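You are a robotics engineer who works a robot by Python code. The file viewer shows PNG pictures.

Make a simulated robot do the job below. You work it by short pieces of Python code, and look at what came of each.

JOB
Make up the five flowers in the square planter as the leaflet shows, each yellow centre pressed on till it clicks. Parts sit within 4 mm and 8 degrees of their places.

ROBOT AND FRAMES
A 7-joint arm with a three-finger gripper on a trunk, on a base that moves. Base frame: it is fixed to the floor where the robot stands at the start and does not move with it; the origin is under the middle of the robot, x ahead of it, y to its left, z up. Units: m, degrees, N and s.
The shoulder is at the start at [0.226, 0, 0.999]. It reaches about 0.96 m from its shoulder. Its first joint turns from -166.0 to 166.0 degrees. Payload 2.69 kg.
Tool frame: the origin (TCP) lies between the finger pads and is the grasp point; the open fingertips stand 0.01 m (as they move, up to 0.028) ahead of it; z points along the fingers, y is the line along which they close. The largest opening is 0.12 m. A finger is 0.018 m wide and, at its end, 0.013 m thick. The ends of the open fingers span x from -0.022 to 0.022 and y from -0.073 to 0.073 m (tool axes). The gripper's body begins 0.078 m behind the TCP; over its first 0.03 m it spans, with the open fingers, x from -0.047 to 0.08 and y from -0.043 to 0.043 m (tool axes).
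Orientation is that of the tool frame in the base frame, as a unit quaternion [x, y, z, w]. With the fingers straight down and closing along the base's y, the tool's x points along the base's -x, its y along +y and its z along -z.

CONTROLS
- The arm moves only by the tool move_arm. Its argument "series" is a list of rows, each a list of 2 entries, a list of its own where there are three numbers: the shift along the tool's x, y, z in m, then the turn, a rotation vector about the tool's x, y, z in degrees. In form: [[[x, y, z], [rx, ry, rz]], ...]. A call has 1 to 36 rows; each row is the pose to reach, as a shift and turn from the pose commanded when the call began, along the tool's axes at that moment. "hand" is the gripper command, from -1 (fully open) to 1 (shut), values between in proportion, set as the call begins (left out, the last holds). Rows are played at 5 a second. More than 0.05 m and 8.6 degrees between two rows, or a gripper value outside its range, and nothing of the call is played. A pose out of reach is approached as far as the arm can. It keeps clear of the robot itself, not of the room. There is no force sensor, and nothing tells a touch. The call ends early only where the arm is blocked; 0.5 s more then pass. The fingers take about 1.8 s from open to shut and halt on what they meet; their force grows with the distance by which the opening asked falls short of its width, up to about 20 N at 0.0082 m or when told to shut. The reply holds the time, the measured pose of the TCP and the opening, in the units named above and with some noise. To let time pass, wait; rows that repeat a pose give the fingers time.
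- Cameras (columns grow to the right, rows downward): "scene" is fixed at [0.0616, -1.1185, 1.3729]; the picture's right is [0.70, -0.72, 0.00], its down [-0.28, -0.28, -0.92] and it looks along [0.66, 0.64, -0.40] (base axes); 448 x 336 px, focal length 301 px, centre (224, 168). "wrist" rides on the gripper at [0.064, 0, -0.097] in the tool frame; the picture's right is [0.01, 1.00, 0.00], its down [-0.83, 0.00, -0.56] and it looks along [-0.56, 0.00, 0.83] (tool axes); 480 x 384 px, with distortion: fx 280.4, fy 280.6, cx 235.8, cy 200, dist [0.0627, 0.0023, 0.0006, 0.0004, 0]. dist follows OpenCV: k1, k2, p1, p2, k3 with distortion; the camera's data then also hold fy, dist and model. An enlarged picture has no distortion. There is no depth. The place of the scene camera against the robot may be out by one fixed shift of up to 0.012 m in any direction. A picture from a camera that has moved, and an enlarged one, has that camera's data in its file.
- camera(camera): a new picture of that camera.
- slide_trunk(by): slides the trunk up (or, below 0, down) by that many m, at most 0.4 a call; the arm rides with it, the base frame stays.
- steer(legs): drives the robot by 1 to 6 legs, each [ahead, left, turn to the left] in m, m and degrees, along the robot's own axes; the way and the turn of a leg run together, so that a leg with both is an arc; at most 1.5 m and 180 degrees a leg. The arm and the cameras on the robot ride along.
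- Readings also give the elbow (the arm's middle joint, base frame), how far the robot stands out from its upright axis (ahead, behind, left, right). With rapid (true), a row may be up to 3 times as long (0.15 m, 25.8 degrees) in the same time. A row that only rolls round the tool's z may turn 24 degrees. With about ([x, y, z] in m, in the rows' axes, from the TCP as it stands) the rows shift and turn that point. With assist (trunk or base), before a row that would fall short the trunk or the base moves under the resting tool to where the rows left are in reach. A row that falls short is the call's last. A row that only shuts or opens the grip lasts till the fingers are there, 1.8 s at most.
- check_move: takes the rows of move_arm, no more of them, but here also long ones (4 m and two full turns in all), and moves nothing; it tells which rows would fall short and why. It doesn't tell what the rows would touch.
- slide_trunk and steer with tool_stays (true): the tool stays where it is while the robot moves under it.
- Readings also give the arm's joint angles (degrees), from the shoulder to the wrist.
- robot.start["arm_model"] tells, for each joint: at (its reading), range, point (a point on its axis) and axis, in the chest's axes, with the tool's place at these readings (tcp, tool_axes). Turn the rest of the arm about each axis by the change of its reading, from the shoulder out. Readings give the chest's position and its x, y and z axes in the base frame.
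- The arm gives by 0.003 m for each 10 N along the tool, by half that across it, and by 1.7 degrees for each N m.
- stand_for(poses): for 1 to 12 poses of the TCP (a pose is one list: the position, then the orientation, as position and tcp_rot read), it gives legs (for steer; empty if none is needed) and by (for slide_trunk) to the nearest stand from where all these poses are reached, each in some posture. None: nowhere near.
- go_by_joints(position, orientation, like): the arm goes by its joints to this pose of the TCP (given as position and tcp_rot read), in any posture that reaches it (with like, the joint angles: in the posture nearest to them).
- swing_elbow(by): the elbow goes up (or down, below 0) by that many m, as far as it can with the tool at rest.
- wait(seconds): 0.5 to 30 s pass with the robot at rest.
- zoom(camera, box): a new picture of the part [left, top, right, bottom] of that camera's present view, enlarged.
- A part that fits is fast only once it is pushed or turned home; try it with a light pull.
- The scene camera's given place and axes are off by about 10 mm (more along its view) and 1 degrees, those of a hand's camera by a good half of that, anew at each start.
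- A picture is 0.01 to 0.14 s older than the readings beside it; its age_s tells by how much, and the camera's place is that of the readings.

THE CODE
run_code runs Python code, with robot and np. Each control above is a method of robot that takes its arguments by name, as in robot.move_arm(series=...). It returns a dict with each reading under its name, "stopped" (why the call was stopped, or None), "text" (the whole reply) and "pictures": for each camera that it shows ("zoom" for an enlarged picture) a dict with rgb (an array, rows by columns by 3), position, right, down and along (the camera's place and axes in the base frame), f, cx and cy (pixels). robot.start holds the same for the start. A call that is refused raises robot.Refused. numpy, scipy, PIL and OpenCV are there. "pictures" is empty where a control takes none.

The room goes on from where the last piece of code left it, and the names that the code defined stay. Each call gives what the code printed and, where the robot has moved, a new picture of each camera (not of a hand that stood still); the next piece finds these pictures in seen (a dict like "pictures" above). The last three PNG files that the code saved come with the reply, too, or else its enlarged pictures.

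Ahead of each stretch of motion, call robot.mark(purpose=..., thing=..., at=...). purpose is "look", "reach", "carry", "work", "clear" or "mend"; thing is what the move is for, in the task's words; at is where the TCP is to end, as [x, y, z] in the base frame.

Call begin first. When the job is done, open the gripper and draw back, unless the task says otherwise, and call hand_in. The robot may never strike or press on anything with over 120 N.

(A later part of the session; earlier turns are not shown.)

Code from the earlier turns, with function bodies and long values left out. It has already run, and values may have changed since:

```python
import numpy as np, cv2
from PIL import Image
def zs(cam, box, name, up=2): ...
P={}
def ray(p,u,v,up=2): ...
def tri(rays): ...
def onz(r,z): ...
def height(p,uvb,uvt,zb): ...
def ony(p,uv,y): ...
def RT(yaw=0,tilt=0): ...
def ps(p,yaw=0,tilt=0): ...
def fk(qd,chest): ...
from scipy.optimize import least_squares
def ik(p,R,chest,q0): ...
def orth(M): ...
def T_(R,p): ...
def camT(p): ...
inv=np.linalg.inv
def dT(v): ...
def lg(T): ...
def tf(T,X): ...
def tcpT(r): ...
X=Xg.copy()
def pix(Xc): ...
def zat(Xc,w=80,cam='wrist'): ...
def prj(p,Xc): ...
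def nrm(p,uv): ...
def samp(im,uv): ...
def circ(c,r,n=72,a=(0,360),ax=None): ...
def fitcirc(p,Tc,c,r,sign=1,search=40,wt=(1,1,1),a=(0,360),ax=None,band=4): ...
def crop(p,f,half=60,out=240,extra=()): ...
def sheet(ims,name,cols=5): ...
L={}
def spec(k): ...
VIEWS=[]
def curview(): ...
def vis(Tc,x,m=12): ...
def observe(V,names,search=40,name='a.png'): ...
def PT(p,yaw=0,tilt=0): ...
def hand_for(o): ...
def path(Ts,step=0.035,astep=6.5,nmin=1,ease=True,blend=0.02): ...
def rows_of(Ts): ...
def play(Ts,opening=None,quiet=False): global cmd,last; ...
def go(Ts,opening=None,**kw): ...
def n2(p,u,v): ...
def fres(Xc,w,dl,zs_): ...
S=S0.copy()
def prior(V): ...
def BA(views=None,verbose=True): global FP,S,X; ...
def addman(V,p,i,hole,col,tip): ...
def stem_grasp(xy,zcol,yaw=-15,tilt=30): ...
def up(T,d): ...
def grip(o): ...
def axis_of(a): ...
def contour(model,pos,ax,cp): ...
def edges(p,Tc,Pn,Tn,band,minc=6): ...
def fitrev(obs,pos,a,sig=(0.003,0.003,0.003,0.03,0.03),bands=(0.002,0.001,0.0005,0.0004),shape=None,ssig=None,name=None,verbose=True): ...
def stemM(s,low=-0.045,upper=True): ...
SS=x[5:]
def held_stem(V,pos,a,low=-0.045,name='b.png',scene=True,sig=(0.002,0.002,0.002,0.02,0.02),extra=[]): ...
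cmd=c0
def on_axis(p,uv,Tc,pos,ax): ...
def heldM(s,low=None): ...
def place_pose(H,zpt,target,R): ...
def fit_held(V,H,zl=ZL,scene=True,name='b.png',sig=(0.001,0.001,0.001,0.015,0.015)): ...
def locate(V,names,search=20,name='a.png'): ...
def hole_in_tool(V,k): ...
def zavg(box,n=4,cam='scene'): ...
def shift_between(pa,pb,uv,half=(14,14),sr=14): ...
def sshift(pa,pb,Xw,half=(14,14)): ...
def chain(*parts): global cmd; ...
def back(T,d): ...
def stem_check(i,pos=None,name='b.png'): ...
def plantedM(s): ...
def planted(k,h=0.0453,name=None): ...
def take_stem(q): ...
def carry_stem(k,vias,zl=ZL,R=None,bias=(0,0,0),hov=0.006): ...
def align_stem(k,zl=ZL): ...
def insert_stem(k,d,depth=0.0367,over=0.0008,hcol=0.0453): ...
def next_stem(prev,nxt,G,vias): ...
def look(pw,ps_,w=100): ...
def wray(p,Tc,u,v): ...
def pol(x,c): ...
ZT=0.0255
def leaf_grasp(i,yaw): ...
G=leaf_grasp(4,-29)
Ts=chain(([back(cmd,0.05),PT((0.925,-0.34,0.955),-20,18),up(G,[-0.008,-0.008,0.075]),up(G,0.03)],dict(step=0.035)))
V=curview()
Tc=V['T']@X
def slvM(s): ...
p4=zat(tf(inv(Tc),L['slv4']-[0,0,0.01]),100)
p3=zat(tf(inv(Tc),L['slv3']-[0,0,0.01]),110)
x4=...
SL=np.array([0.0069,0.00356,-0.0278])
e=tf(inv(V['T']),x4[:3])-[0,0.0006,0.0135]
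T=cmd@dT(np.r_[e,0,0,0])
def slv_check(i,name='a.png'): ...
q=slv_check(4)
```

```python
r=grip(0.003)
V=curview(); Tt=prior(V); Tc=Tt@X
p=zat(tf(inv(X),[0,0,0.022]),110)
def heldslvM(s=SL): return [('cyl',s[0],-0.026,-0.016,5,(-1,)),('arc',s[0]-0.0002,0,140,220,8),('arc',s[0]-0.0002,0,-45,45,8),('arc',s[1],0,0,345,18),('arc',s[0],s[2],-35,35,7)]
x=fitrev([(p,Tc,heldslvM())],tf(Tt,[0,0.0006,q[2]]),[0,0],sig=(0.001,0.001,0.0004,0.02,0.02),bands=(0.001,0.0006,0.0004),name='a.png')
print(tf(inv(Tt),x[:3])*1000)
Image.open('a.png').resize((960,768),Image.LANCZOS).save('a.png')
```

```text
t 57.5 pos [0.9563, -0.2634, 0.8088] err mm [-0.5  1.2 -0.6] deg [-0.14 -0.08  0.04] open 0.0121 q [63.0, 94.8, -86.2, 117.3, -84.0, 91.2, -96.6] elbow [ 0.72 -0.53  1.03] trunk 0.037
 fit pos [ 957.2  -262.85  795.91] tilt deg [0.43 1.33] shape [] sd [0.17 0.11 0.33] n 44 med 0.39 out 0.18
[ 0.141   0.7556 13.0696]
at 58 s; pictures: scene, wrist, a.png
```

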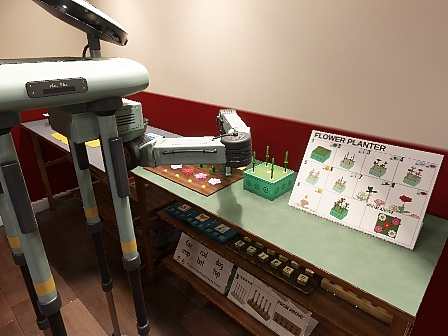

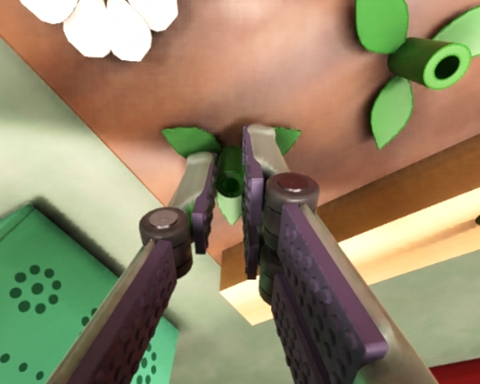

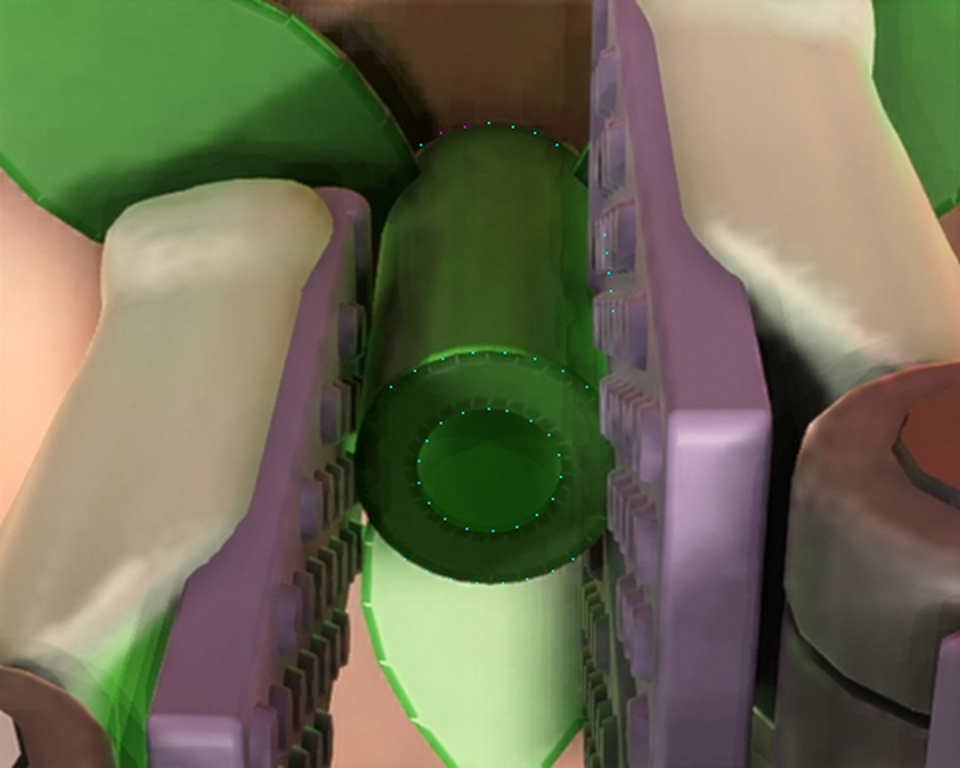

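```python
def heldslvM(s=SL): return [('cyl',s[0],-0.022,-0.012,5,(1,)),('arc',s[0]-0.0002,0,140,220,8),('arc',s[0]-0.0002,0,-45,45,8),('arc',s[1],0,0,345,18),('arc',s[0],s[2],-35,35,7)]
Hl=dict(pos=np.array([0.0001,0.0007,0.0131]),ax=np.array([0,0,-1.]))
HT=0.045+SS[3]
TOP={k:L[k]+[0,0,HT] for k in ('hNL','hFL','hFR','hNR')}
def carry(T,vias,lift=(0.004,0.012,0.025),land=(0.014,0.004),step=0.04):
    Ts=chain([up(cmd,d) for d in lift],(vias+[up(T,land[0])],dict(step=step)),[up(T,z) for z in land[1:]]+[T])
    print(len(Ts)); return play(Ts)
T=place_pose(Hl,SL[2],TOP['hNR']+[0,-0.0007,0.009],RT(-15,0)); print(T[:3,3])
robot.mark(purpose="carry",thing="first leaves",at=(T[:3,3]-[0,0,0.05]).tolist())
r=carry(T,[PT((0.955,-0.28,0.91),-27,0),PT((0.955,-0.345,0.995),-23,0),up(T,[0,0.03,0.018])],land=(0.008,0.002))
V=curview()
P['z1']=zs("wrist",[170,70,300,210],'a.png')
p=zat(tf(inv(S),TOP['hNR']),75,'scene'); Image.fromarray(p['rgb']).resize((896,672),Image.LANCZOS).save('c.png')
```

```text
[ 0.9583 -0.507   0.9791]
15
t 61.0 pos [0.9595, -0.5055, 0.9784] err mm [ 1.2  1.5 -0.7] deg [-0.   -0.   -0.06] open 0.0121 q [79.8, 105.7, -73.5, 90.8, -73.4, 105.6, -149.6] elbow [ 0.62 -0.56  1.11] trunk 0.037
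at 61 s; pictures: scene, wrist, a.png, c.png
```

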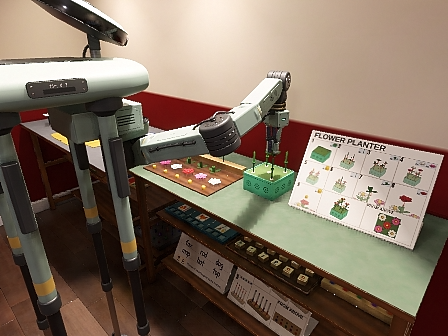

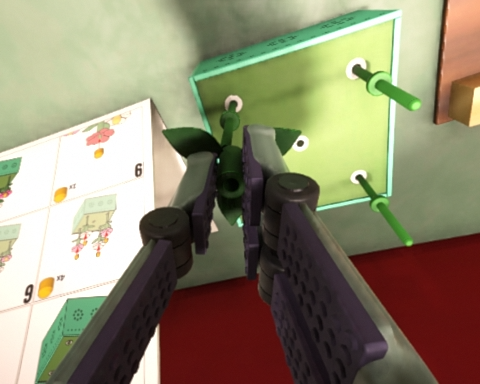

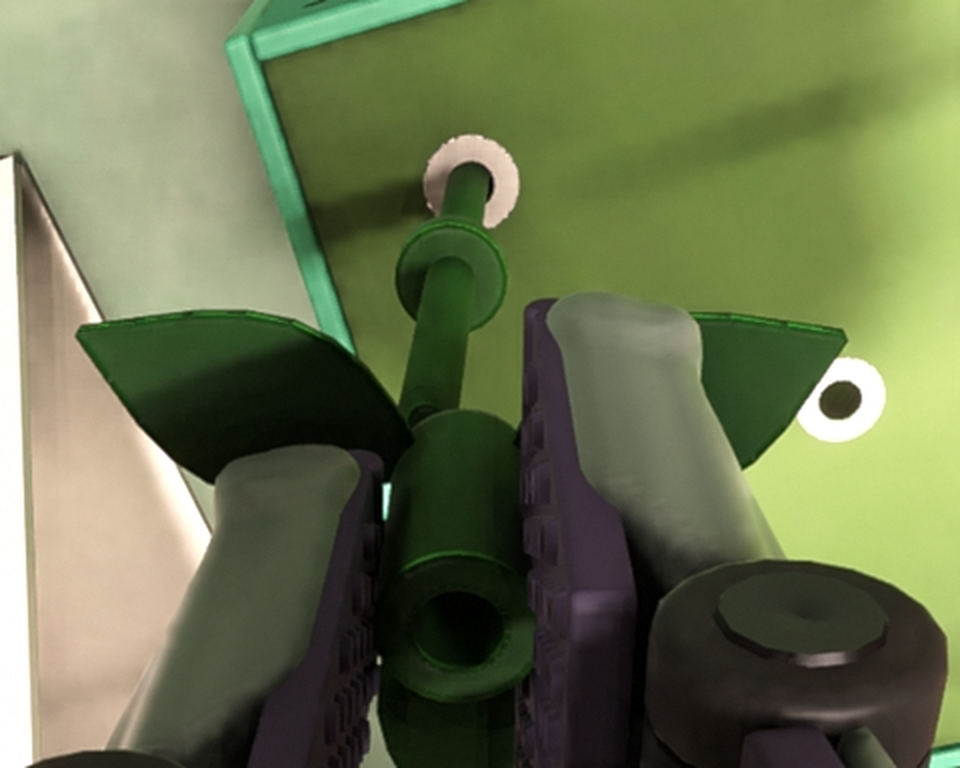

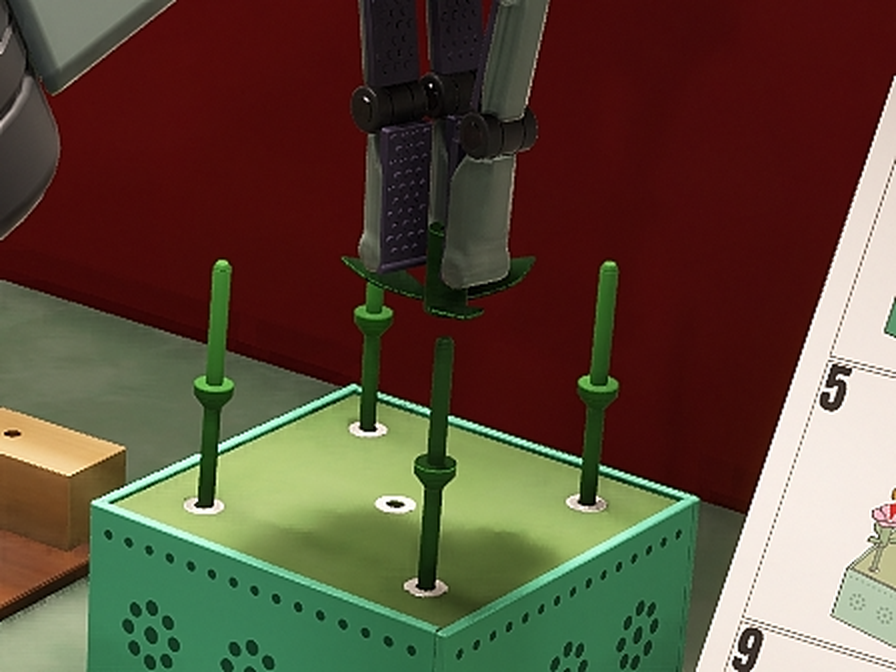

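```python
def obs_outer(V,names,search=20):
    Tc=V.get('T',prior(V))@X
    for k in names:
        if not vis(Tc,L[k]): continue
        p=zat(tf(inv(Tc),L[k])); d=Tc[:3,3]-L[k]; a0=np.degrees(np.arctan2(d[1],d[0]))
        f=fitcirc(p,Tc,L[k],0.0069,-1,search=search,a=(a0-125,a0+125),wt=(0.3,0,1))
        ok=f['rms']<0.6 and abs(f['s']-1)<0.05
        print(k,'outer d',f['d'].round(1),'s %.3f rms %.2f'%(f['s'],f['rms']),'' if ok else 'REJ')
        if ok:
            q=tf(inv(Tc),[L[k],L[k]-[0,0,0.0002]]); V['obs'][k]=f['n']+q[0,:2]/q[0,2]-q[1,:2]/q[1,2]
def pose_only(V):
    pr=prior(V); ks=list(V['obs'])
    def f(d):
        q=tf(inv(pr@dT(d)@X),[L[k] for k in ks]); return np.r_[((q[:,:2]/q[:,2:]-[V['obs'][k] for k in ks])/0.0004).ravel(),d[:3]/0.0005,d[3:]/0.0012]
    V['T']=pr@dT(least_squares(f,np.zeros(6),x_scale=0.001,loss='soft_l1',f_scale=2).x) if ks else pr
    print('view-cmd',((V['T'][:3,3]-V['cmd'][:3,3])*1000).round(2))
VIEWS.append(V); obs_outer(V,['hNR','hNL','hFL']); observe(V,['hC'],search=20,name=None)
BA(verbose=False); print('X',X[:3,3],L['hC'],'view-cmd',(V['T'][:3,3]-cmd[:3,3])*1000)
def wplantedM(s,top=True,lo=0.012):
    h=s[0]
    m=[('cyl',SS[0],lo,max(lo+0.004,h-0.028),5),('arc',SS[1]-0.0001,h-0.0005,-130,130,18),('arc',SS[0],h,-70,70,7),('cyl',SS[0],h+0.02,h+SS[2]-0.004,10)]
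    if top: m+=[('arc',SS[0],h+SS[2],-60,60,7),('arc',0.0016,h+SS[3],130,230,7)]
    return m
STEM={}
def fit_stem(V,k,top=True,h=0.045,name=None,wm=None,sm=None):
    Tc=V['T']@X; a0=STEM.get(k,np.r_[L[k],0,0,h])
    pw=zat(tf(inv(Tc),L[k]+[0,0,h+0.015]),100); ps_=zat(tf(inv(S),L[k]+[0,0,h]),75,'scene'); ps_['sig']=0.35
    x=fitrev([(pw,Tc,wm or (lambda s:wplantedM(s,top))),(ps_,S,sm or plantedM)],np.r_[a0[:2],L[k][2]],a0[3:5],sig=(0.0004,0.0004,0.00001,0.02,0.02),shape=[h],ssig=[0.0007],name=name)
    STEM[k]=x; TOP[k]=x[:3]+(x[5]+SS[3])*axis_of(x[3:5]); print(k,'tip - hole',((TOP[k]-L[k])*1000).round(2)); return x
TOP={k:L[k]+[0,0,HT] for k in ('hNL','hFL','hFR','hNR')}
for k in ('hNL','hFL'): fit_stem(V,k)
fit_stem(V,'hNR',top=False,name='a.png')
def fit_slv(V,name='b.png'):
    Tt=V['T']; Tc=Tt@X; p=zat(tf(inv(X),[0,0,0.022]),110); pos=tf(Tt,Hl['pos']); ax=Tt[:3,:3]@Hl['ax']
    x=fitrev([(p,Tc,heldslvM())],pos,ax[:2]/ax[2],sig=(0.0005,0.0005,0.0003,0.01,0.01),bands=(0.001,0.0006,0.0004),name=name)
    print('in tool',tf(inv(Tt),x[:3])*1000); return x[:3]+SL[2]*axis_of(x[3:5])
foot=fit_slv(V); d=TOP['hNR']-foot; print('tip - foot',d*1000)
```

```text
hNR outer d [-0.9 -2.6] s 1.004 rms 0.33 
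hNL outer d [-2.  -2.4] s 1.006 rms 0.21 
hFL outer d [-2.  -3.6] s 1.005 rms 0.18 
hC d [ 3.1 -2.3] s 0.961 rms 0.13 sc 13.1 
X [ 0.0625  0.0032 -0.0924] [ 1.005  -0.4581  0.8399] view-cmd [ 1.0048  1.2114 -0.4646]
 fit pos [ 958.03 -411.62  839.84] tilt deg [ 0.96 -1.24] shape [45.58] sd [0.09 0.09 0.01] n 145 med 0.41 out 0.04
hNL tip - hole [ 2.1  -2.12 89.96]
 fit pos [1051.69 -410.04  839.85] tilt deg [-0.12 -0.11] shape [45.6] sd [0.15 0.1  0.01] n 137 med 0.27 out 0.16
hFL tip - hole [-0.07  0.3  90.01]
 fit pos [ 957.96 -506.    839.87] tilt deg [-1.18 -1.35] shape [45.97] sd [0.09 0.05 0.01] n 131 med 0.31 out 0.12
hNR tip - hole [-2.28 -2.53 90.34]
 fit pos [ 959.38 -505.03  965.79] tilt deg [0.11 0.47] shape [] sd [0.17 0.07 0.32] n 42 med 0.23 out 0.19
in tool [ 0.1676  0.7513 12.8806]
tip - foot [-3.2316 -2.8614 -7.7843]
at 61 s; pictures: a.png, b.png
```

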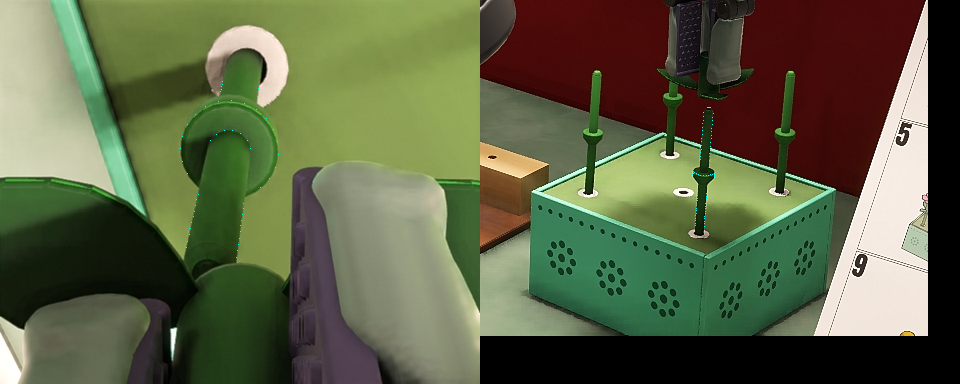

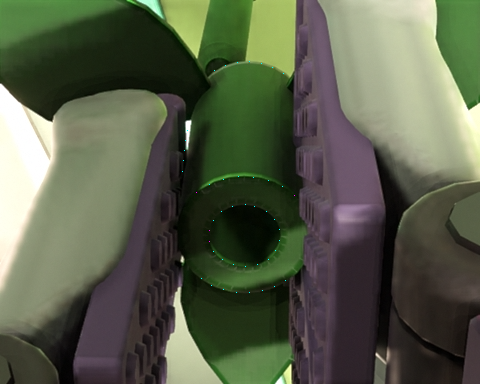

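```python
c0=up(cmd,[d[0],d[1],0]); h=-d[2]; lean=np.r_[(TOP['hNR']-L['hNR'])[:2],0]
r=play([up(c0,-0.001),up(c0,-0.004),up(c0,-h),up(c0,-h-0.004),up(c0,-0.2*lean-[0,0,h+0.010])])
look(TOP['hNR']-[0,0,0.01],TOP['hNR'],110)
```

```text
t 62.5 pos [0.9561, -0.5081, 0.9618] err mm [0.5 1.3 0.4] deg [ 0.11 -0.02 -0.06] open 0.0121 q [80.8, 104.2, -74.5, 92.6, -74.6, 104.3, -149.4] elbow [ 0.61 -0.57  1.1 ] trunk 0.037
at 62 s; pictures: scene, wrist, c.png
```

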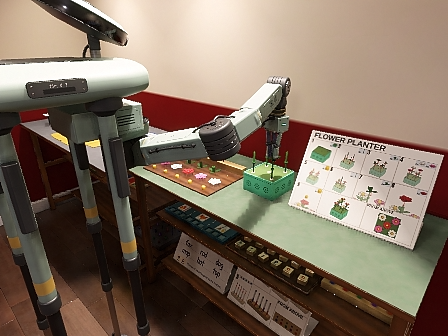

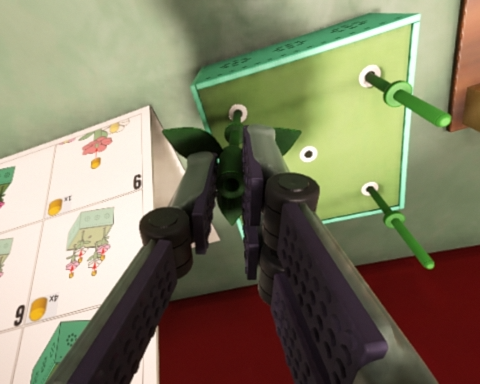

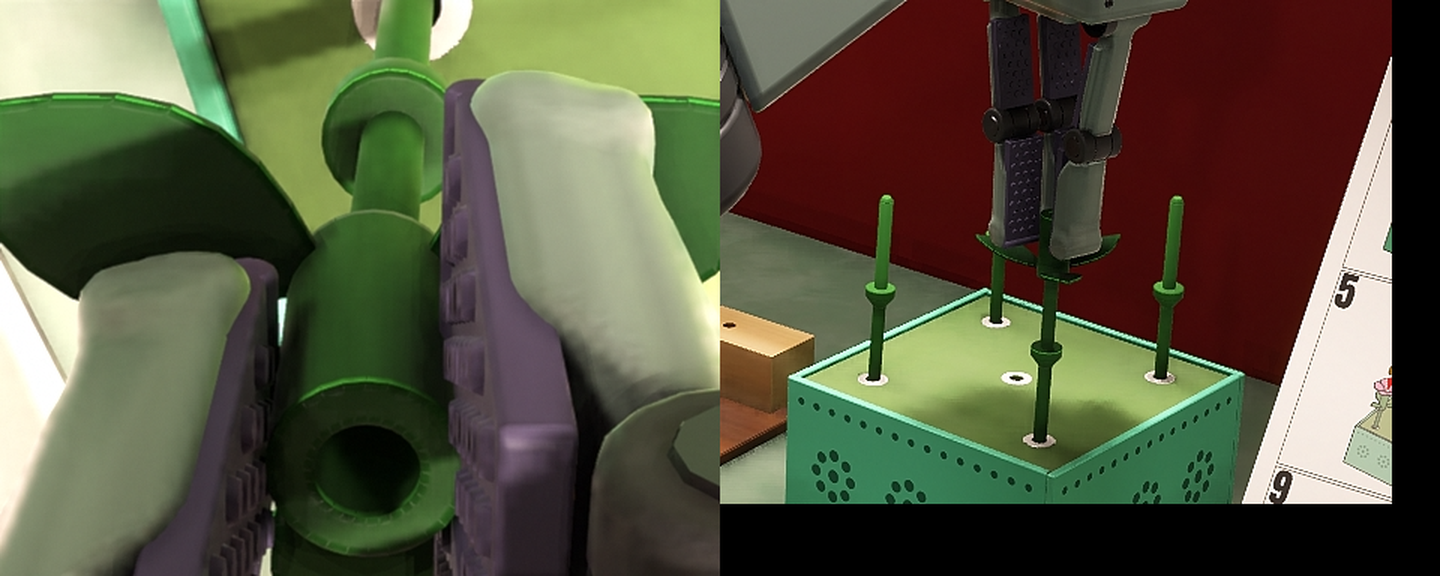

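```python
r=play([up(c0,-f*lean-[0,0,h+z]) for f,z in ((0.45,0.018),(0.7,0.029),(0.85,0.039),(0.9,0.043),(0.9,0.0445))])
look(TOP['hNR']-[0,0,0.025],TOP['hNR']-[0,0,0.02],120)
```

```text
t 63.7 pos [0.9568, -0.508, 0.9264] err mm [-0.4 -0.4 -0.5] deg [ 0.11 -0.02 -0.06] open 0.0121 q [81.4, 101.6, -76.7, 95.2, -76.9, 101.8, -148.6] elbow [ 0.61 -0.57  1.08] trunk 0.037
at 64 s; pictures: scene, wrist, c.png
```

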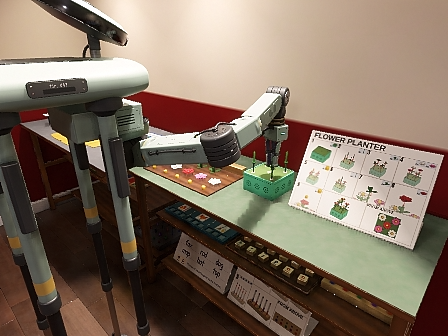

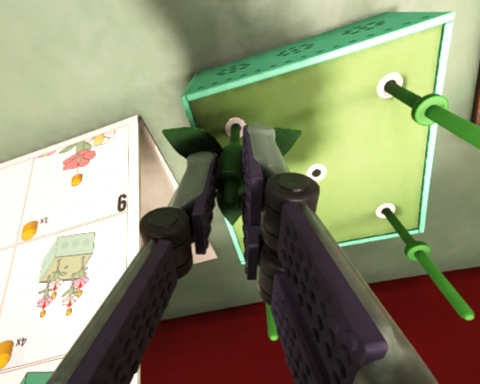

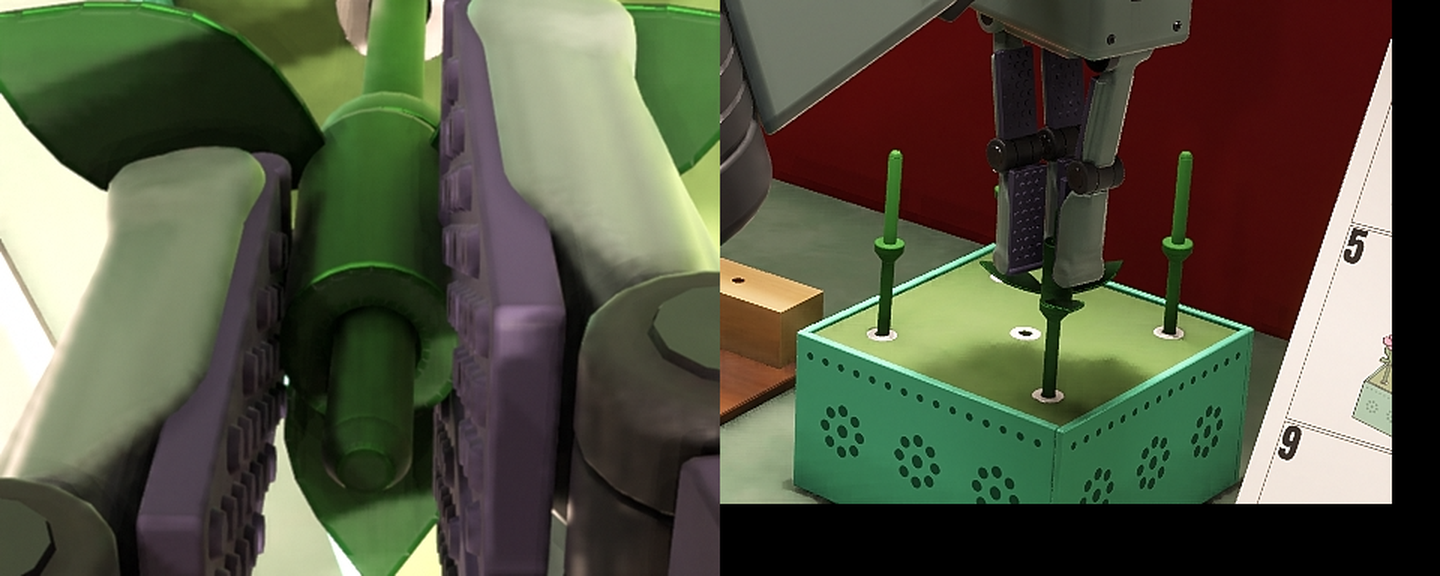

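```python
def next_part(prev,nxt,G,vias,opening=0.03,rel=0.03,zclear=0.975,land=(0.045,0.02,0.006)):
    robot.mark(purpose="clear",thing=prev,at=[float(cmd[0,3]),float(cmd[1,3]),zclear])
    play([up(cmd,0.0004)],rel)
    robot.mark(purpose="reach",thing=nxt,at=G[:3,3].tolist())
    dz=zclear-cmd[2,3]
    Ts=chain([up(cmd,0.3*dz),up(cmd,0.8*dz)],([up(cmd,[0,0.015,dz+0.005])]+vias+[up(G,land[0])],dict(step=0.04,ease=False)),[up(G,z) for z in land[1:]]+[G])
    print(len(Ts)); return play(Ts,None if opening==rel else opening)
BI=np.array([0.0,-0.0007,0.0003])
G=up(leaf_grasp(3,-14),BI)
r=next_part("first leaves","second leaves",G,[PT((0.948,-0.36,0.978),-15,0),PT((0.945,-0.21,0.9),-14,0)])
q=slv_check(3)
p=zat(tf(inv(S),L['hC']+[0,0,0.05]),75,'scene'); Image.fromarray(p['rgb']).resize((896,672),Image.LANCZOS).save('c.png')
```

```text
t 64.5 pos [0.9568, -0.5077, 0.9262] err mm [-0.4 -0.1 -1.1] deg [ 0.11 -0.02 -0.06] open 0.0302 q [81.4, 101.6, -76.7, 95.2, -76.9, 101.8, -148.5] elbow [ 0.61 -0.57  1.08] trunk 0.037
15
t 68.0 pos [0.9527, -0.1792, 0.8103] err mm [1.1 1.2 0.7] deg [ 0.01  0.11 -0.01] open 0.0302 q [52.4, 102.8, -90.3, 117.8, -78.8, 83.7, -101.3] elbow [ 0.77 -0.49  1.08] trunk 0.037
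 fit pos [ 951.95 -179.04  795.86] tilt deg [-0.1   0.02] shape [] sd [0.17 0.06 0.33] n 58 med 0.56 out 0.12
sleeve top in tool [ 0.3078  0.5105 14.032 ]
at 68 s; pictures: scene, wrist, a.png, c.png
```

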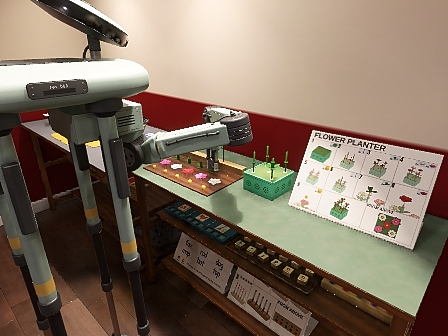

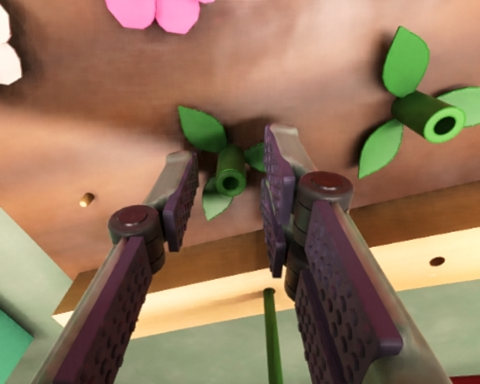

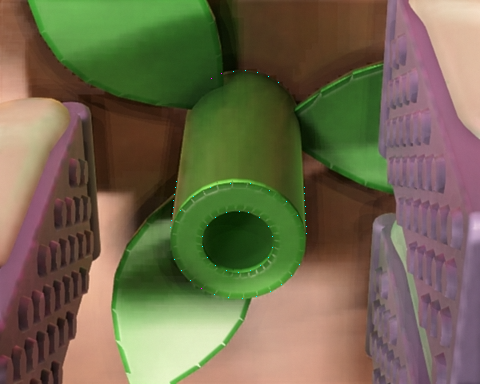

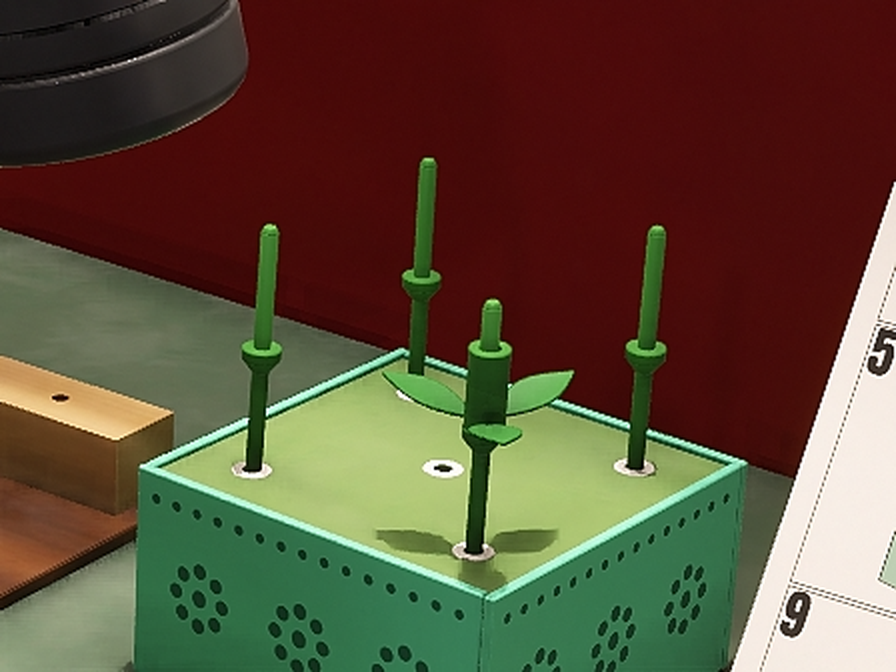

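```python
r=grip(0.003)
Hl=dict(pos=np.array([0.0001,0.0007,q[2]-0.0002]),ax=np.array([0,0,-1.]))
BP=np.array([-0.0007,-0.001,0.0005])
T=place_pose(Hl,SL[2],TOP['hFL']+BP+[0,0,0.008],RT(-22,0)); print(T[:3,3])
robot.mark(purpose="carry",thing="second leaves",at=(T[:3,3]-[0,0,0.052]).tolist())
r=carry(T,[PT((0.947,-0.2,0.9),-15,0),PT((0.975,-0.3,0.99),-18,0),up(T,[-0.015,0.02,0.016])],land=(0.008,0.002))
def align_leaf(k,outer=('hNR','hNL','hFL','hFR'),inner=('hC',),h=0.0457):
    V=curview(); obs_outer(V,outer); observe(V,inner,search=20,name=None); pose_only(V)
    fit_stem(V,k,top=False,h=h,name='a.png')
    foot=fit_slv(V); d=TOP[k]-foot; print('tip - foot',d*1000); return V,d
V,d=align_leaf('hFL',outer=('hFL','hFR','hNL'))
```

```text
t 68.7 pos [0.9527, -0.1792, 0.8103] err mm [1.1 1.2 0.7] deg [-0.   -0.   -0.01] open 0.012 q [52.5, 102.8, -90.3, 117.9, -78.8, 83.7, -101.3] elbow [ 0.77 -0.49  1.08] trunk 0.037
[ 1.0506 -0.4119  0.98  ]
15
t 72.2 pos [1.0515, -0.4126, 0.9793] err mm [ 0.9 -0.7 -0.7] deg [ 0.07 -0.25  0.1 ] open 0.012 q [61.7, 109.5, -79.7, 80.3, -72.1, 102.6, -135.7] elbow [ 0.71 -0.51  1.12] trunk 0.037
hFL outer d [-6.4 -0.9] s 1.003 rms 0.27 
hFR outer d [-5.4 -0.6] s 1.003 rms 0.21 
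hC d [-0.2  4.1] s 0.963 rms 0.15 sc 12.7 
view-cmd [ 1.05  0.64 -0.52]
 fit pos [1051.44 -410.31  839.85] tilt deg [-0.16  0.  ] shape [45.31] sd [0.1  0.06 0.01] n 130 med 0.38 out 0.05
hFL tip - hole [-0.37  0.21 89.72]
 fit pos [1051.52 -410.43  965.97] tilt deg [-0.31  0.25] shape [] sd [0.22 0.09 0.4 ] n 34 med 0.26 out 0.03
in tool [ 0.5116  0.6812 13.498 ]
tip - foot [-0.4751  0.2469 -8.6038]
at 72 s; pictures: scene, wrist, a.png, b.png
```

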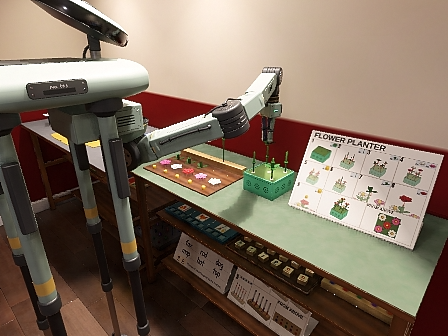

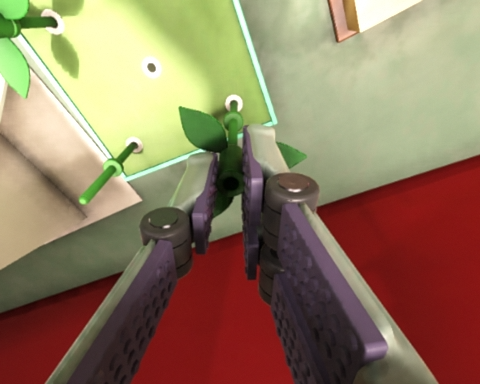

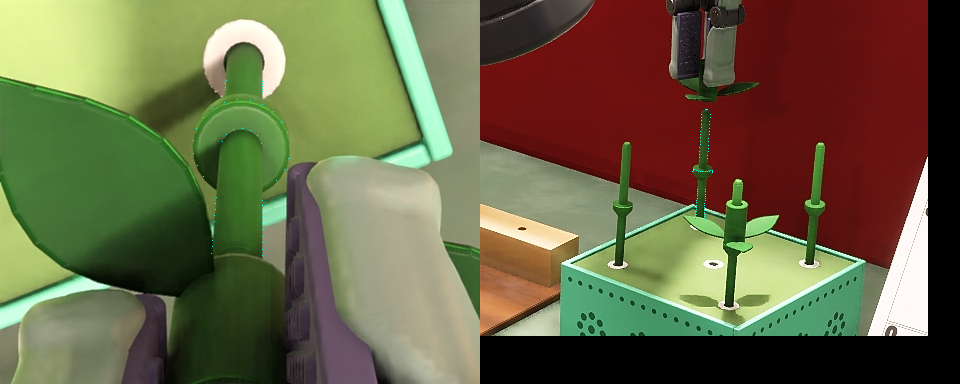

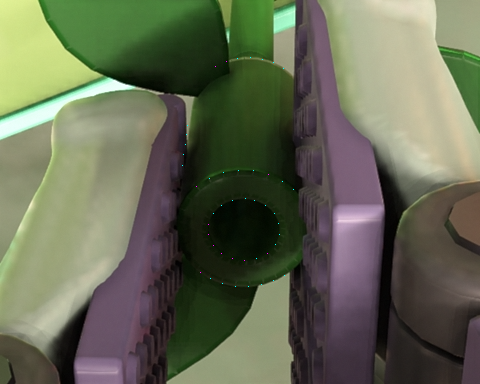

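```python
fit_stem(V,'hFR',h=0.0457)
def thread(k,d,depth=0.0443):
    c0=up(cmd,[d[0],d[1],0]); h=-d[2]; lean=np.r_[(TOP[k]-L[k])[:2],0]
    first=[up(c0,-0.001)] if np.hypot(*d[:2])>0.001 else []
    play(first+[up(c0,-h*0.5),up(c0,-h),up(c0,-h-0.004)]+[up(c0,-f*lean-[0,0,h+z]) for f,z in ((0.2,0.010),(0.45,0.019),(0.7,0.030),(0.9,depth-0.004),(0.9,depth))])
    look(TOP[k]-[0,0,0.025],TOP[k]-[0,0,0.02],120)
thread('hFL',d)
```

```text
fit pos [1052.05 -505.24  839.86] tilt deg [-0.82 -0.87] shape [45.27] sd [0.07 0.08 0.01] n 118 med 0.48 out 0.13
hFR tip - hole [-1.74 -1.95 89.66]
t 74.1 pos [1.051, -0.4112, 0.9273] err mm [0.5 0.6 0.2] deg [ 0.16 -0.38  0.1 ] open 0.012 q [63.1, 105.5, -82.3, 85.0, -75.1, 98.4, -134.0] elbow [ 0.71 -0.52  1.1 ] trunk 0.037
at 74 s; pictures: scene, wrist, c.png
```

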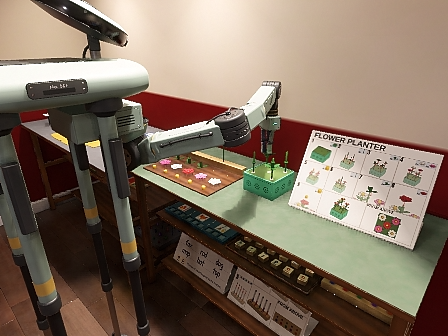

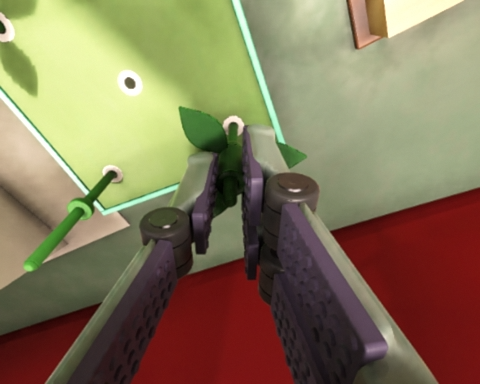

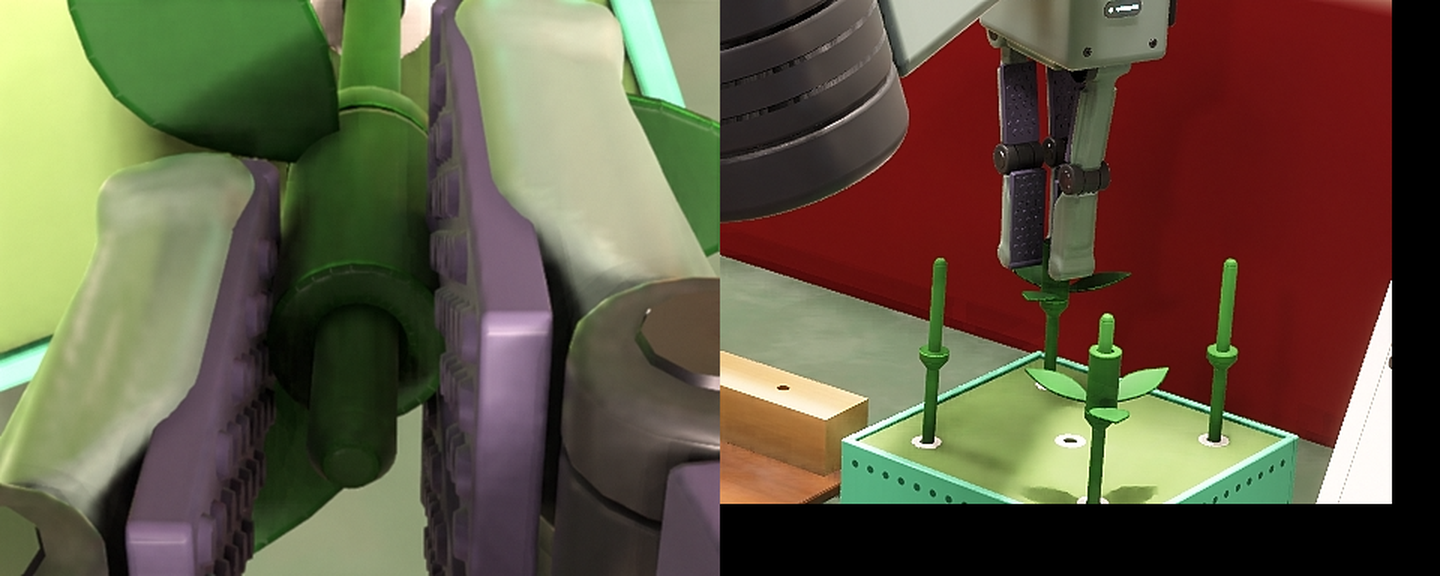

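```python
G=up(leaf_grasp(1,-26),[-0.0005,-0.001,0])
r=next_part("second leaves","third leaves",G,[PT((0.965,-0.28,0.98),-23,0),PT((0.937,-0.06,0.905),-26,0)])
q=slv_check(1)
```

```text
t 74.9 pos [1.0505, -0.4104, 0.9259] err mm [ 0.   1.4 -1.6] deg [ 0.18 -0.27  0.1 ] open 0.0302 q [63.1, 105.5, -82.4, 85.1, -75.1, 98.4, -134.0] elbow [ 0.72 -0.53  1.1 ] trunk 0.037
17
t 78.7 pos [0.9406, -0.013, 0.809] err mm [ 0.4  0.  -0.3] deg [0.14 0.09 0.23] open 0.0302 q [27.4, 102.4, -92.0, 109.9, -78.9, 83.9, -72.5] elbow [ 0.86 -0.36  1.08] trunk 0.037
 fit pos [941.53 -11.77 795.75] tilt deg [-0.01  0.02] shape [] sd [0.15 0.09 0.3 ] n 58 med 0.54 out 0.07
sleeve top in tool [-0.6712  1.3989 13.0957]
at 79 s; pictures: scene, wrist, a.png
```

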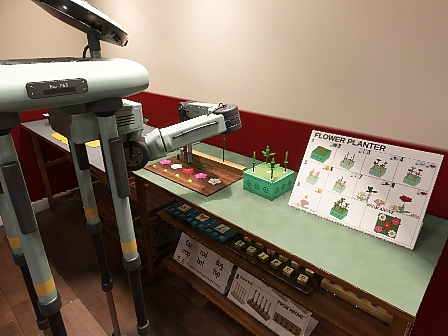

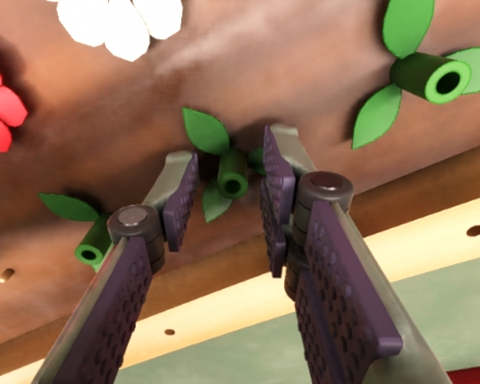

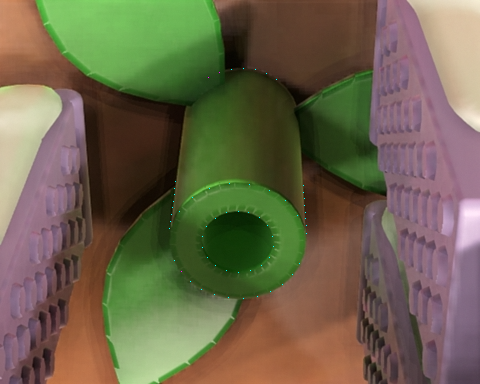

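```python
r=grip(0.003)
Hl=dict(pos=np.array([0.0001,0.0007,q[2]-0.0002]),ax=np.array([0,0,-1.]))
T=place_pose(Hl,SL[2],TOP['hNL']+BP+[0,0,0.008],RT(-50,0)); print(T[:3,3])
robot.mark(purpose="carry",thing="third leaves",at=(T[:3,3]-[0,0,0.052]).tolist())
r=carry(T,[PT((0.938,-0.05,0.9),-28,0),PT((0.948,-0.3,0.99),-44,0),up(T,[-0.003,0.025,0.016])],land=(0.008,0.002))
V,d=align_leaf('hNL',outer=('hNL','hNR','hFL'))
```

```text
t 79.7 pos [0.9405, -0.0131, 0.8092] err mm [ 0.3 -0.1 -0.1] deg [0.14 0.09 0.23] open 0.0123 q [27.4, 102.4, -92.0, 109.9, -78.9, 83.8, -72.5] elbow [ 0.86 -0.36  1.08] trunk 0.037
[ 0.9584 -0.4151  0.979 ]
18
t 83.6 pos [0.9592, -0.4149, 0.9801] err mm [0.8 0.2 1.1] deg [-0.   -0.    0.35] open 0.0123 q [76.1, 108.1, -72.8, 99.7, -68.6, 103.0, -101.5] elbow [ 0.64 -0.55  1.12] trunk 0.037
hNL outer d [-3.3 -0.1] s 1.003 rms 0.25 
hNR outer d [-2.6  0.1] s 1.003 rms 0.41 
hFL outer d [-2.5 -0.2] s 1.006 rms 0.21 
hC d [  6.1 -12.9] s 0.984 rms 1.33 sc 3.2 REJ
view-cmd [0.86 0.83 0.3 ]
 fit pos [ 957.83 -411.95  839.84] tilt deg [ 0.88 -1.2 ] shape [45.51] sd [0.07 0.07 0.01] n 128 med 0.42 out 0.10
hNL tip - hole [ 1.78 -2.39 89.9 ]
 fit pos [ 959.65 -413.8   966.84] tilt deg [0.07 0.53] shape [] sd [0.13 0.15 0.34] n 40 med 0.25 out 0.12
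in tool [ 0.0788  0.6224 12.4542]
tip - foot [-0.4037  0.2216 -9.3086]
at 84 s; pictures: scene, wrist, a.png, b.png
```

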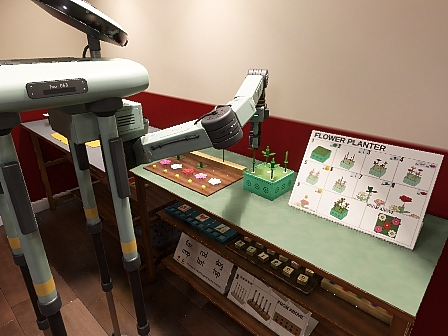

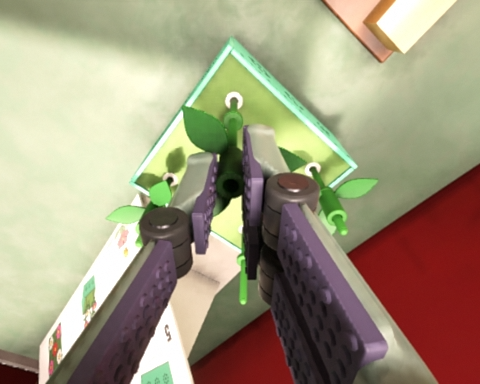

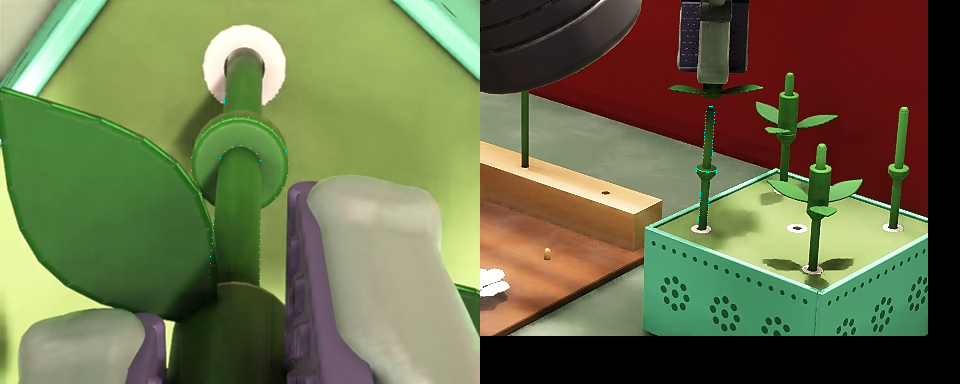

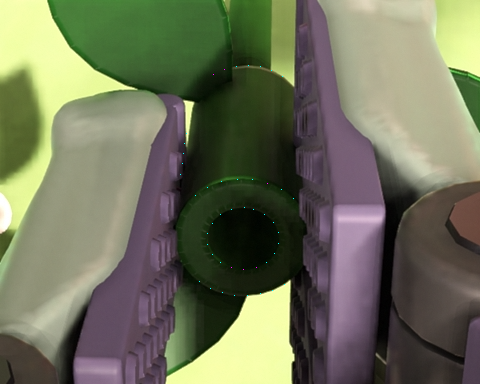

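```python
VIEWS.append(V)
thread('hNL',d)
```

```text
t 85.4 pos [0.9568, -0.4112, 0.9266] err mm [0.4 1.5 1.2] deg [ 0.1  -0.05  0.35] open 0.0123 q [77.2, 104.1, -76.6, 104.7, -72.5, 98.9, -99.8] elbow [ 0.64 -0.56  1.1 ] trunk 0.037
at 85 s; pictures: scene, wrist, c.png
```

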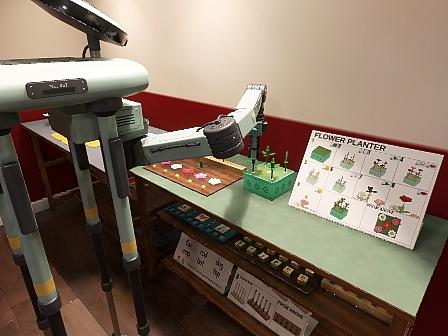

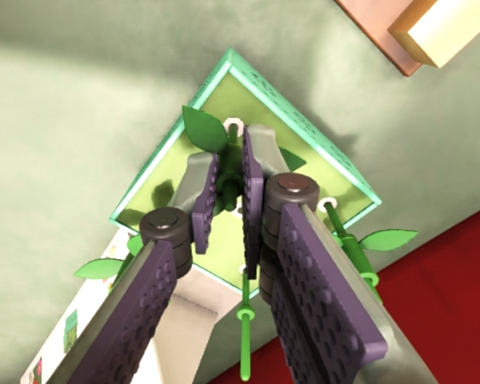

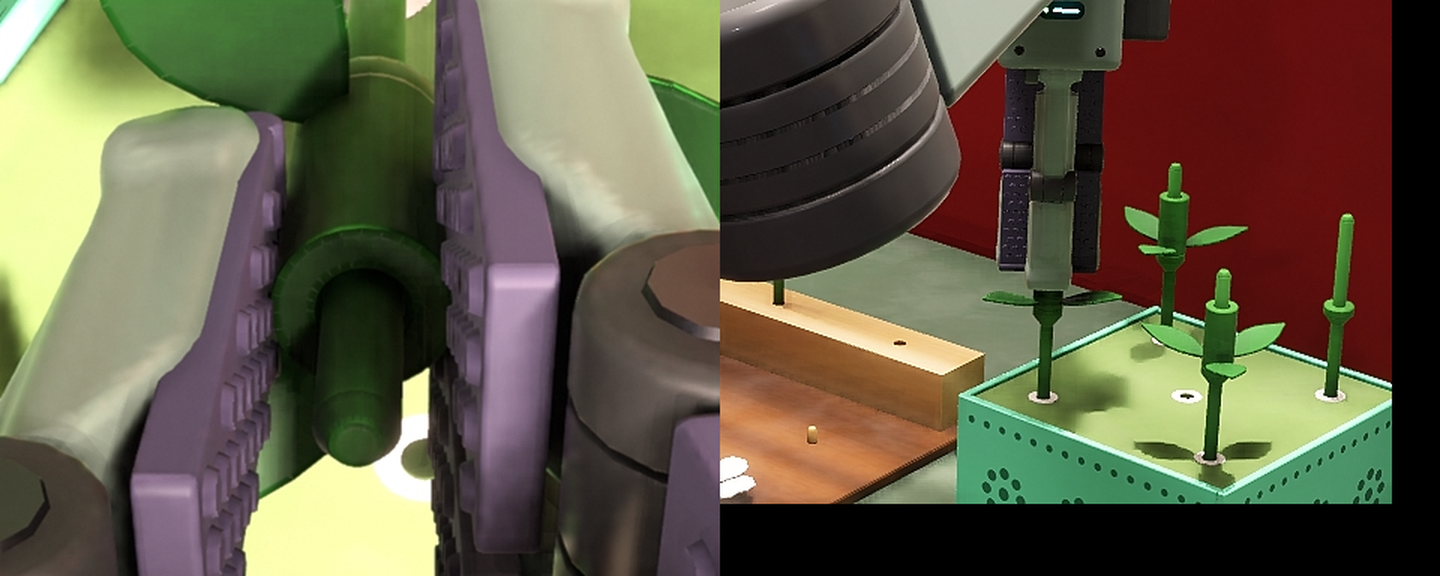

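```python
G=up(leaf_grasp(0,-37),[-0.0002,-0.0004,0])
r=next_part("third leaves","fourth leaves",G,[PT((0.945,-0.25,0.975),-46,0),PT((0.933,0.025,0.905),-38,0)])
q=slv_check(0)
```

```text
t 86.2 pos [0.9565, -0.4119, 0.9238] err mm [ 0.1  0.8 -2. ] deg [ 0.1  -0.05  0.35] open 0.0303 q [77.3, 104.0, -76.7, 104.9, -72.7, 98.7, -99.8] elbow [ 0.64 -0.57  1.09] trunk 0.037
19
t 90.5 pos [0.9353, 0.0726, 0.8086] err mm [ 0.3  1.1 -0.8] deg [ 0.04 -0.25  0.17] open 0.0303 q [14.1, 101.3, -92.8, 101.2, -79.5, 85.0, -56.9] elbow [ 0.88 -0.28  1.07] trunk 0.037
 fit pos [936.38  72.17 795.36] tilt deg [-0.37  0.11] shape [] sd [0.17 0.13 0.35] n 61 med 0.49 out 0.08
sleeve top in tool [-0.3687  0.6998 13.2934]
at 90 s; pictures: scene, wrist, a.png
```

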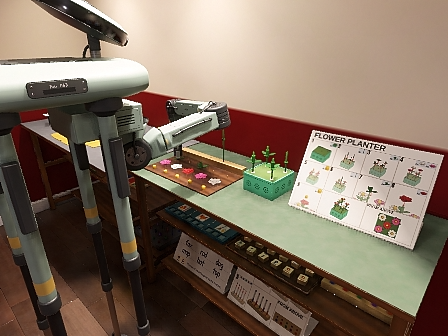

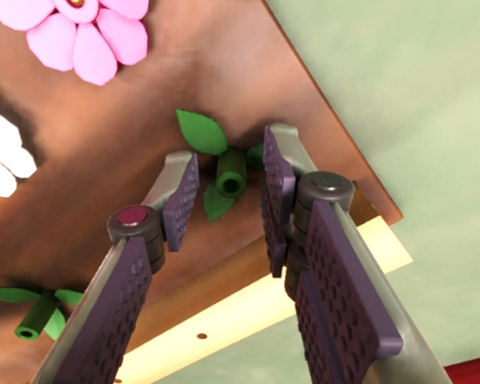

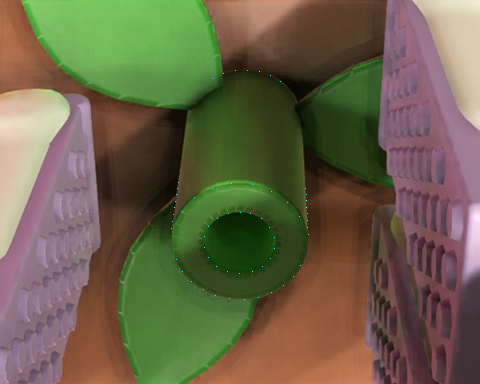

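```python
r=grip(0.003)
Hl=dict(pos=np.array([0.0001,0.0007,q[2]-0.0002]),ax=np.array([0,0,-1.]))
T=place_pose(Hl,SL[2],TOP['hFR']+BP+[0,0,0.008],RT(-85,0)); print(T[:3,3])
robot.mark(purpose="carry",thing="fourth leaves",at=(T[:3,3]-[0,0,0.052]).tolist())
r=carry(T,[PT((0.935,0.03,0.9),-40,0),PT((0.957,-0.25,0.995),-62,0),up(T,[-0.01,0.025,0.016])],land=(0.008,0.002))
V,d=align_leaf('hFR',outer=('hFR','hFL'))
```

```text
t 91.2 pos [0.9353, 0.0727, 0.8086] err mm [ 0.3  1.2 -0.8] deg [ 0.04 -0.25  0.17] open 0.0123 q [14.1, 101.3, -92.8, 101.2, -79.5, 85.0, -56.9] elbow [ 0.88 -0.28  1.07] trunk 0.037
[ 1.0494 -0.5078  0.9789]
23
t 96.3 pos [1.0501, -0.5075, 0.9776] err mm [ 0.7  0.3 -1.3] deg [ 0.01 -0.16  0.19] open 0.0123 q [64.6, 106.2, -78.4, 70.4, -78.1, 106.0, -86.2] elbow [ 0.7  -0.53  1.11] trunk 0.037
hFR outer d [ 5.8 -4.9] s 1.002 rms 0.27 
hC d [ 0.4 -7.3] s 0.977 rms 0.14 sc 13.5 
view-cmd [-0.55 -0.29 -0.82]
 fit pos [1052.13 -505.25  839.86] tilt deg [-1.34 -1.21] shape [45.31] sd [0.06 0.1  0.01] n 130 med 0.38 out 0.05
hFR tip - hole [-2.47 -2.49 89.68]
 fit pos [1049.46 -507.89  965.8 ] tilt deg [0.35 0.22] shape [] sd [0.04 0.21 0.36] n 44 med 0.36 out 0.27
in tool [ 0.1072  0.6499 12.2879]
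tip - foot [ 0.7379  0.854  -8.4669]
at 96 s; pictures: scene, wrist, a.png, b.png
```

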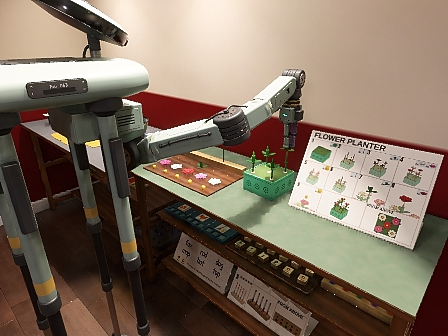

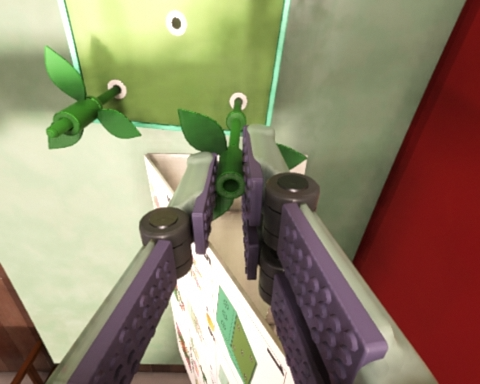

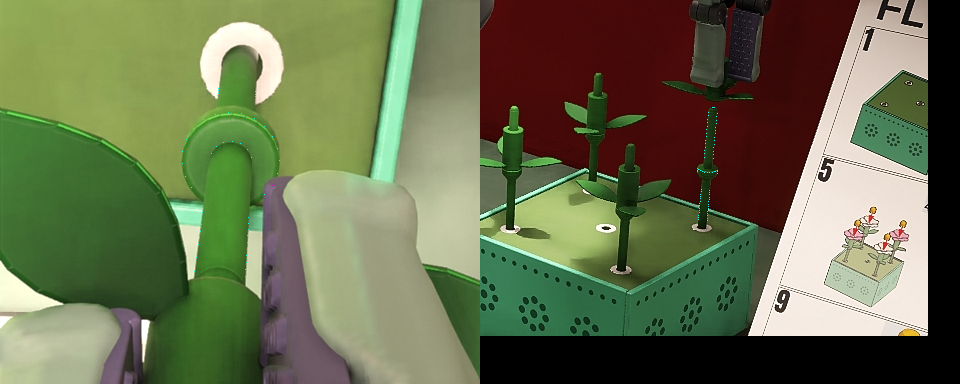

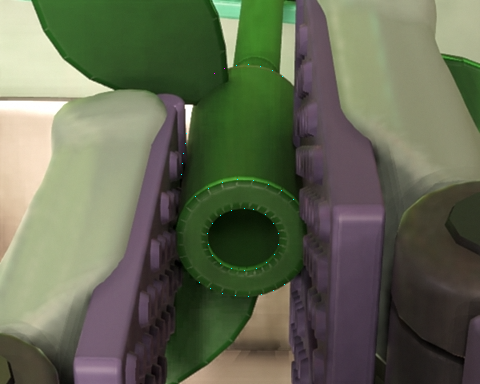

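```python
obs_outer(V,['hNR']); VIEWS.append(V); BA(verbose=False); print(X[:3,3],L['hC'])
P['nr1']=(zat(tf(inv(V['T']@X),L['hNR']+[0,0,0.075]),100),V)
thread('hFR',d,depth=0.0441)
```

```text
hNR outer d [ 0.  -0.6] s 0.997 rms 0.30 
[ 0.0624  0.0032 -0.0923] [ 1.0052 -0.4581  0.8398]
t 98.4 pos [1.0533, -0.5051, 0.9269] err mm [ 0.7 -0.4  0.6] deg [ 0.01 -0.16  0.19] open 0.0123 q [65.4, 102.3, -80.9, 74.4, -80.4, 101.9, -84.3] elbow [ 0.7  -0.53  1.08] trunk 0.037
at 98 s; pictures: scene, wrist, c.png
```

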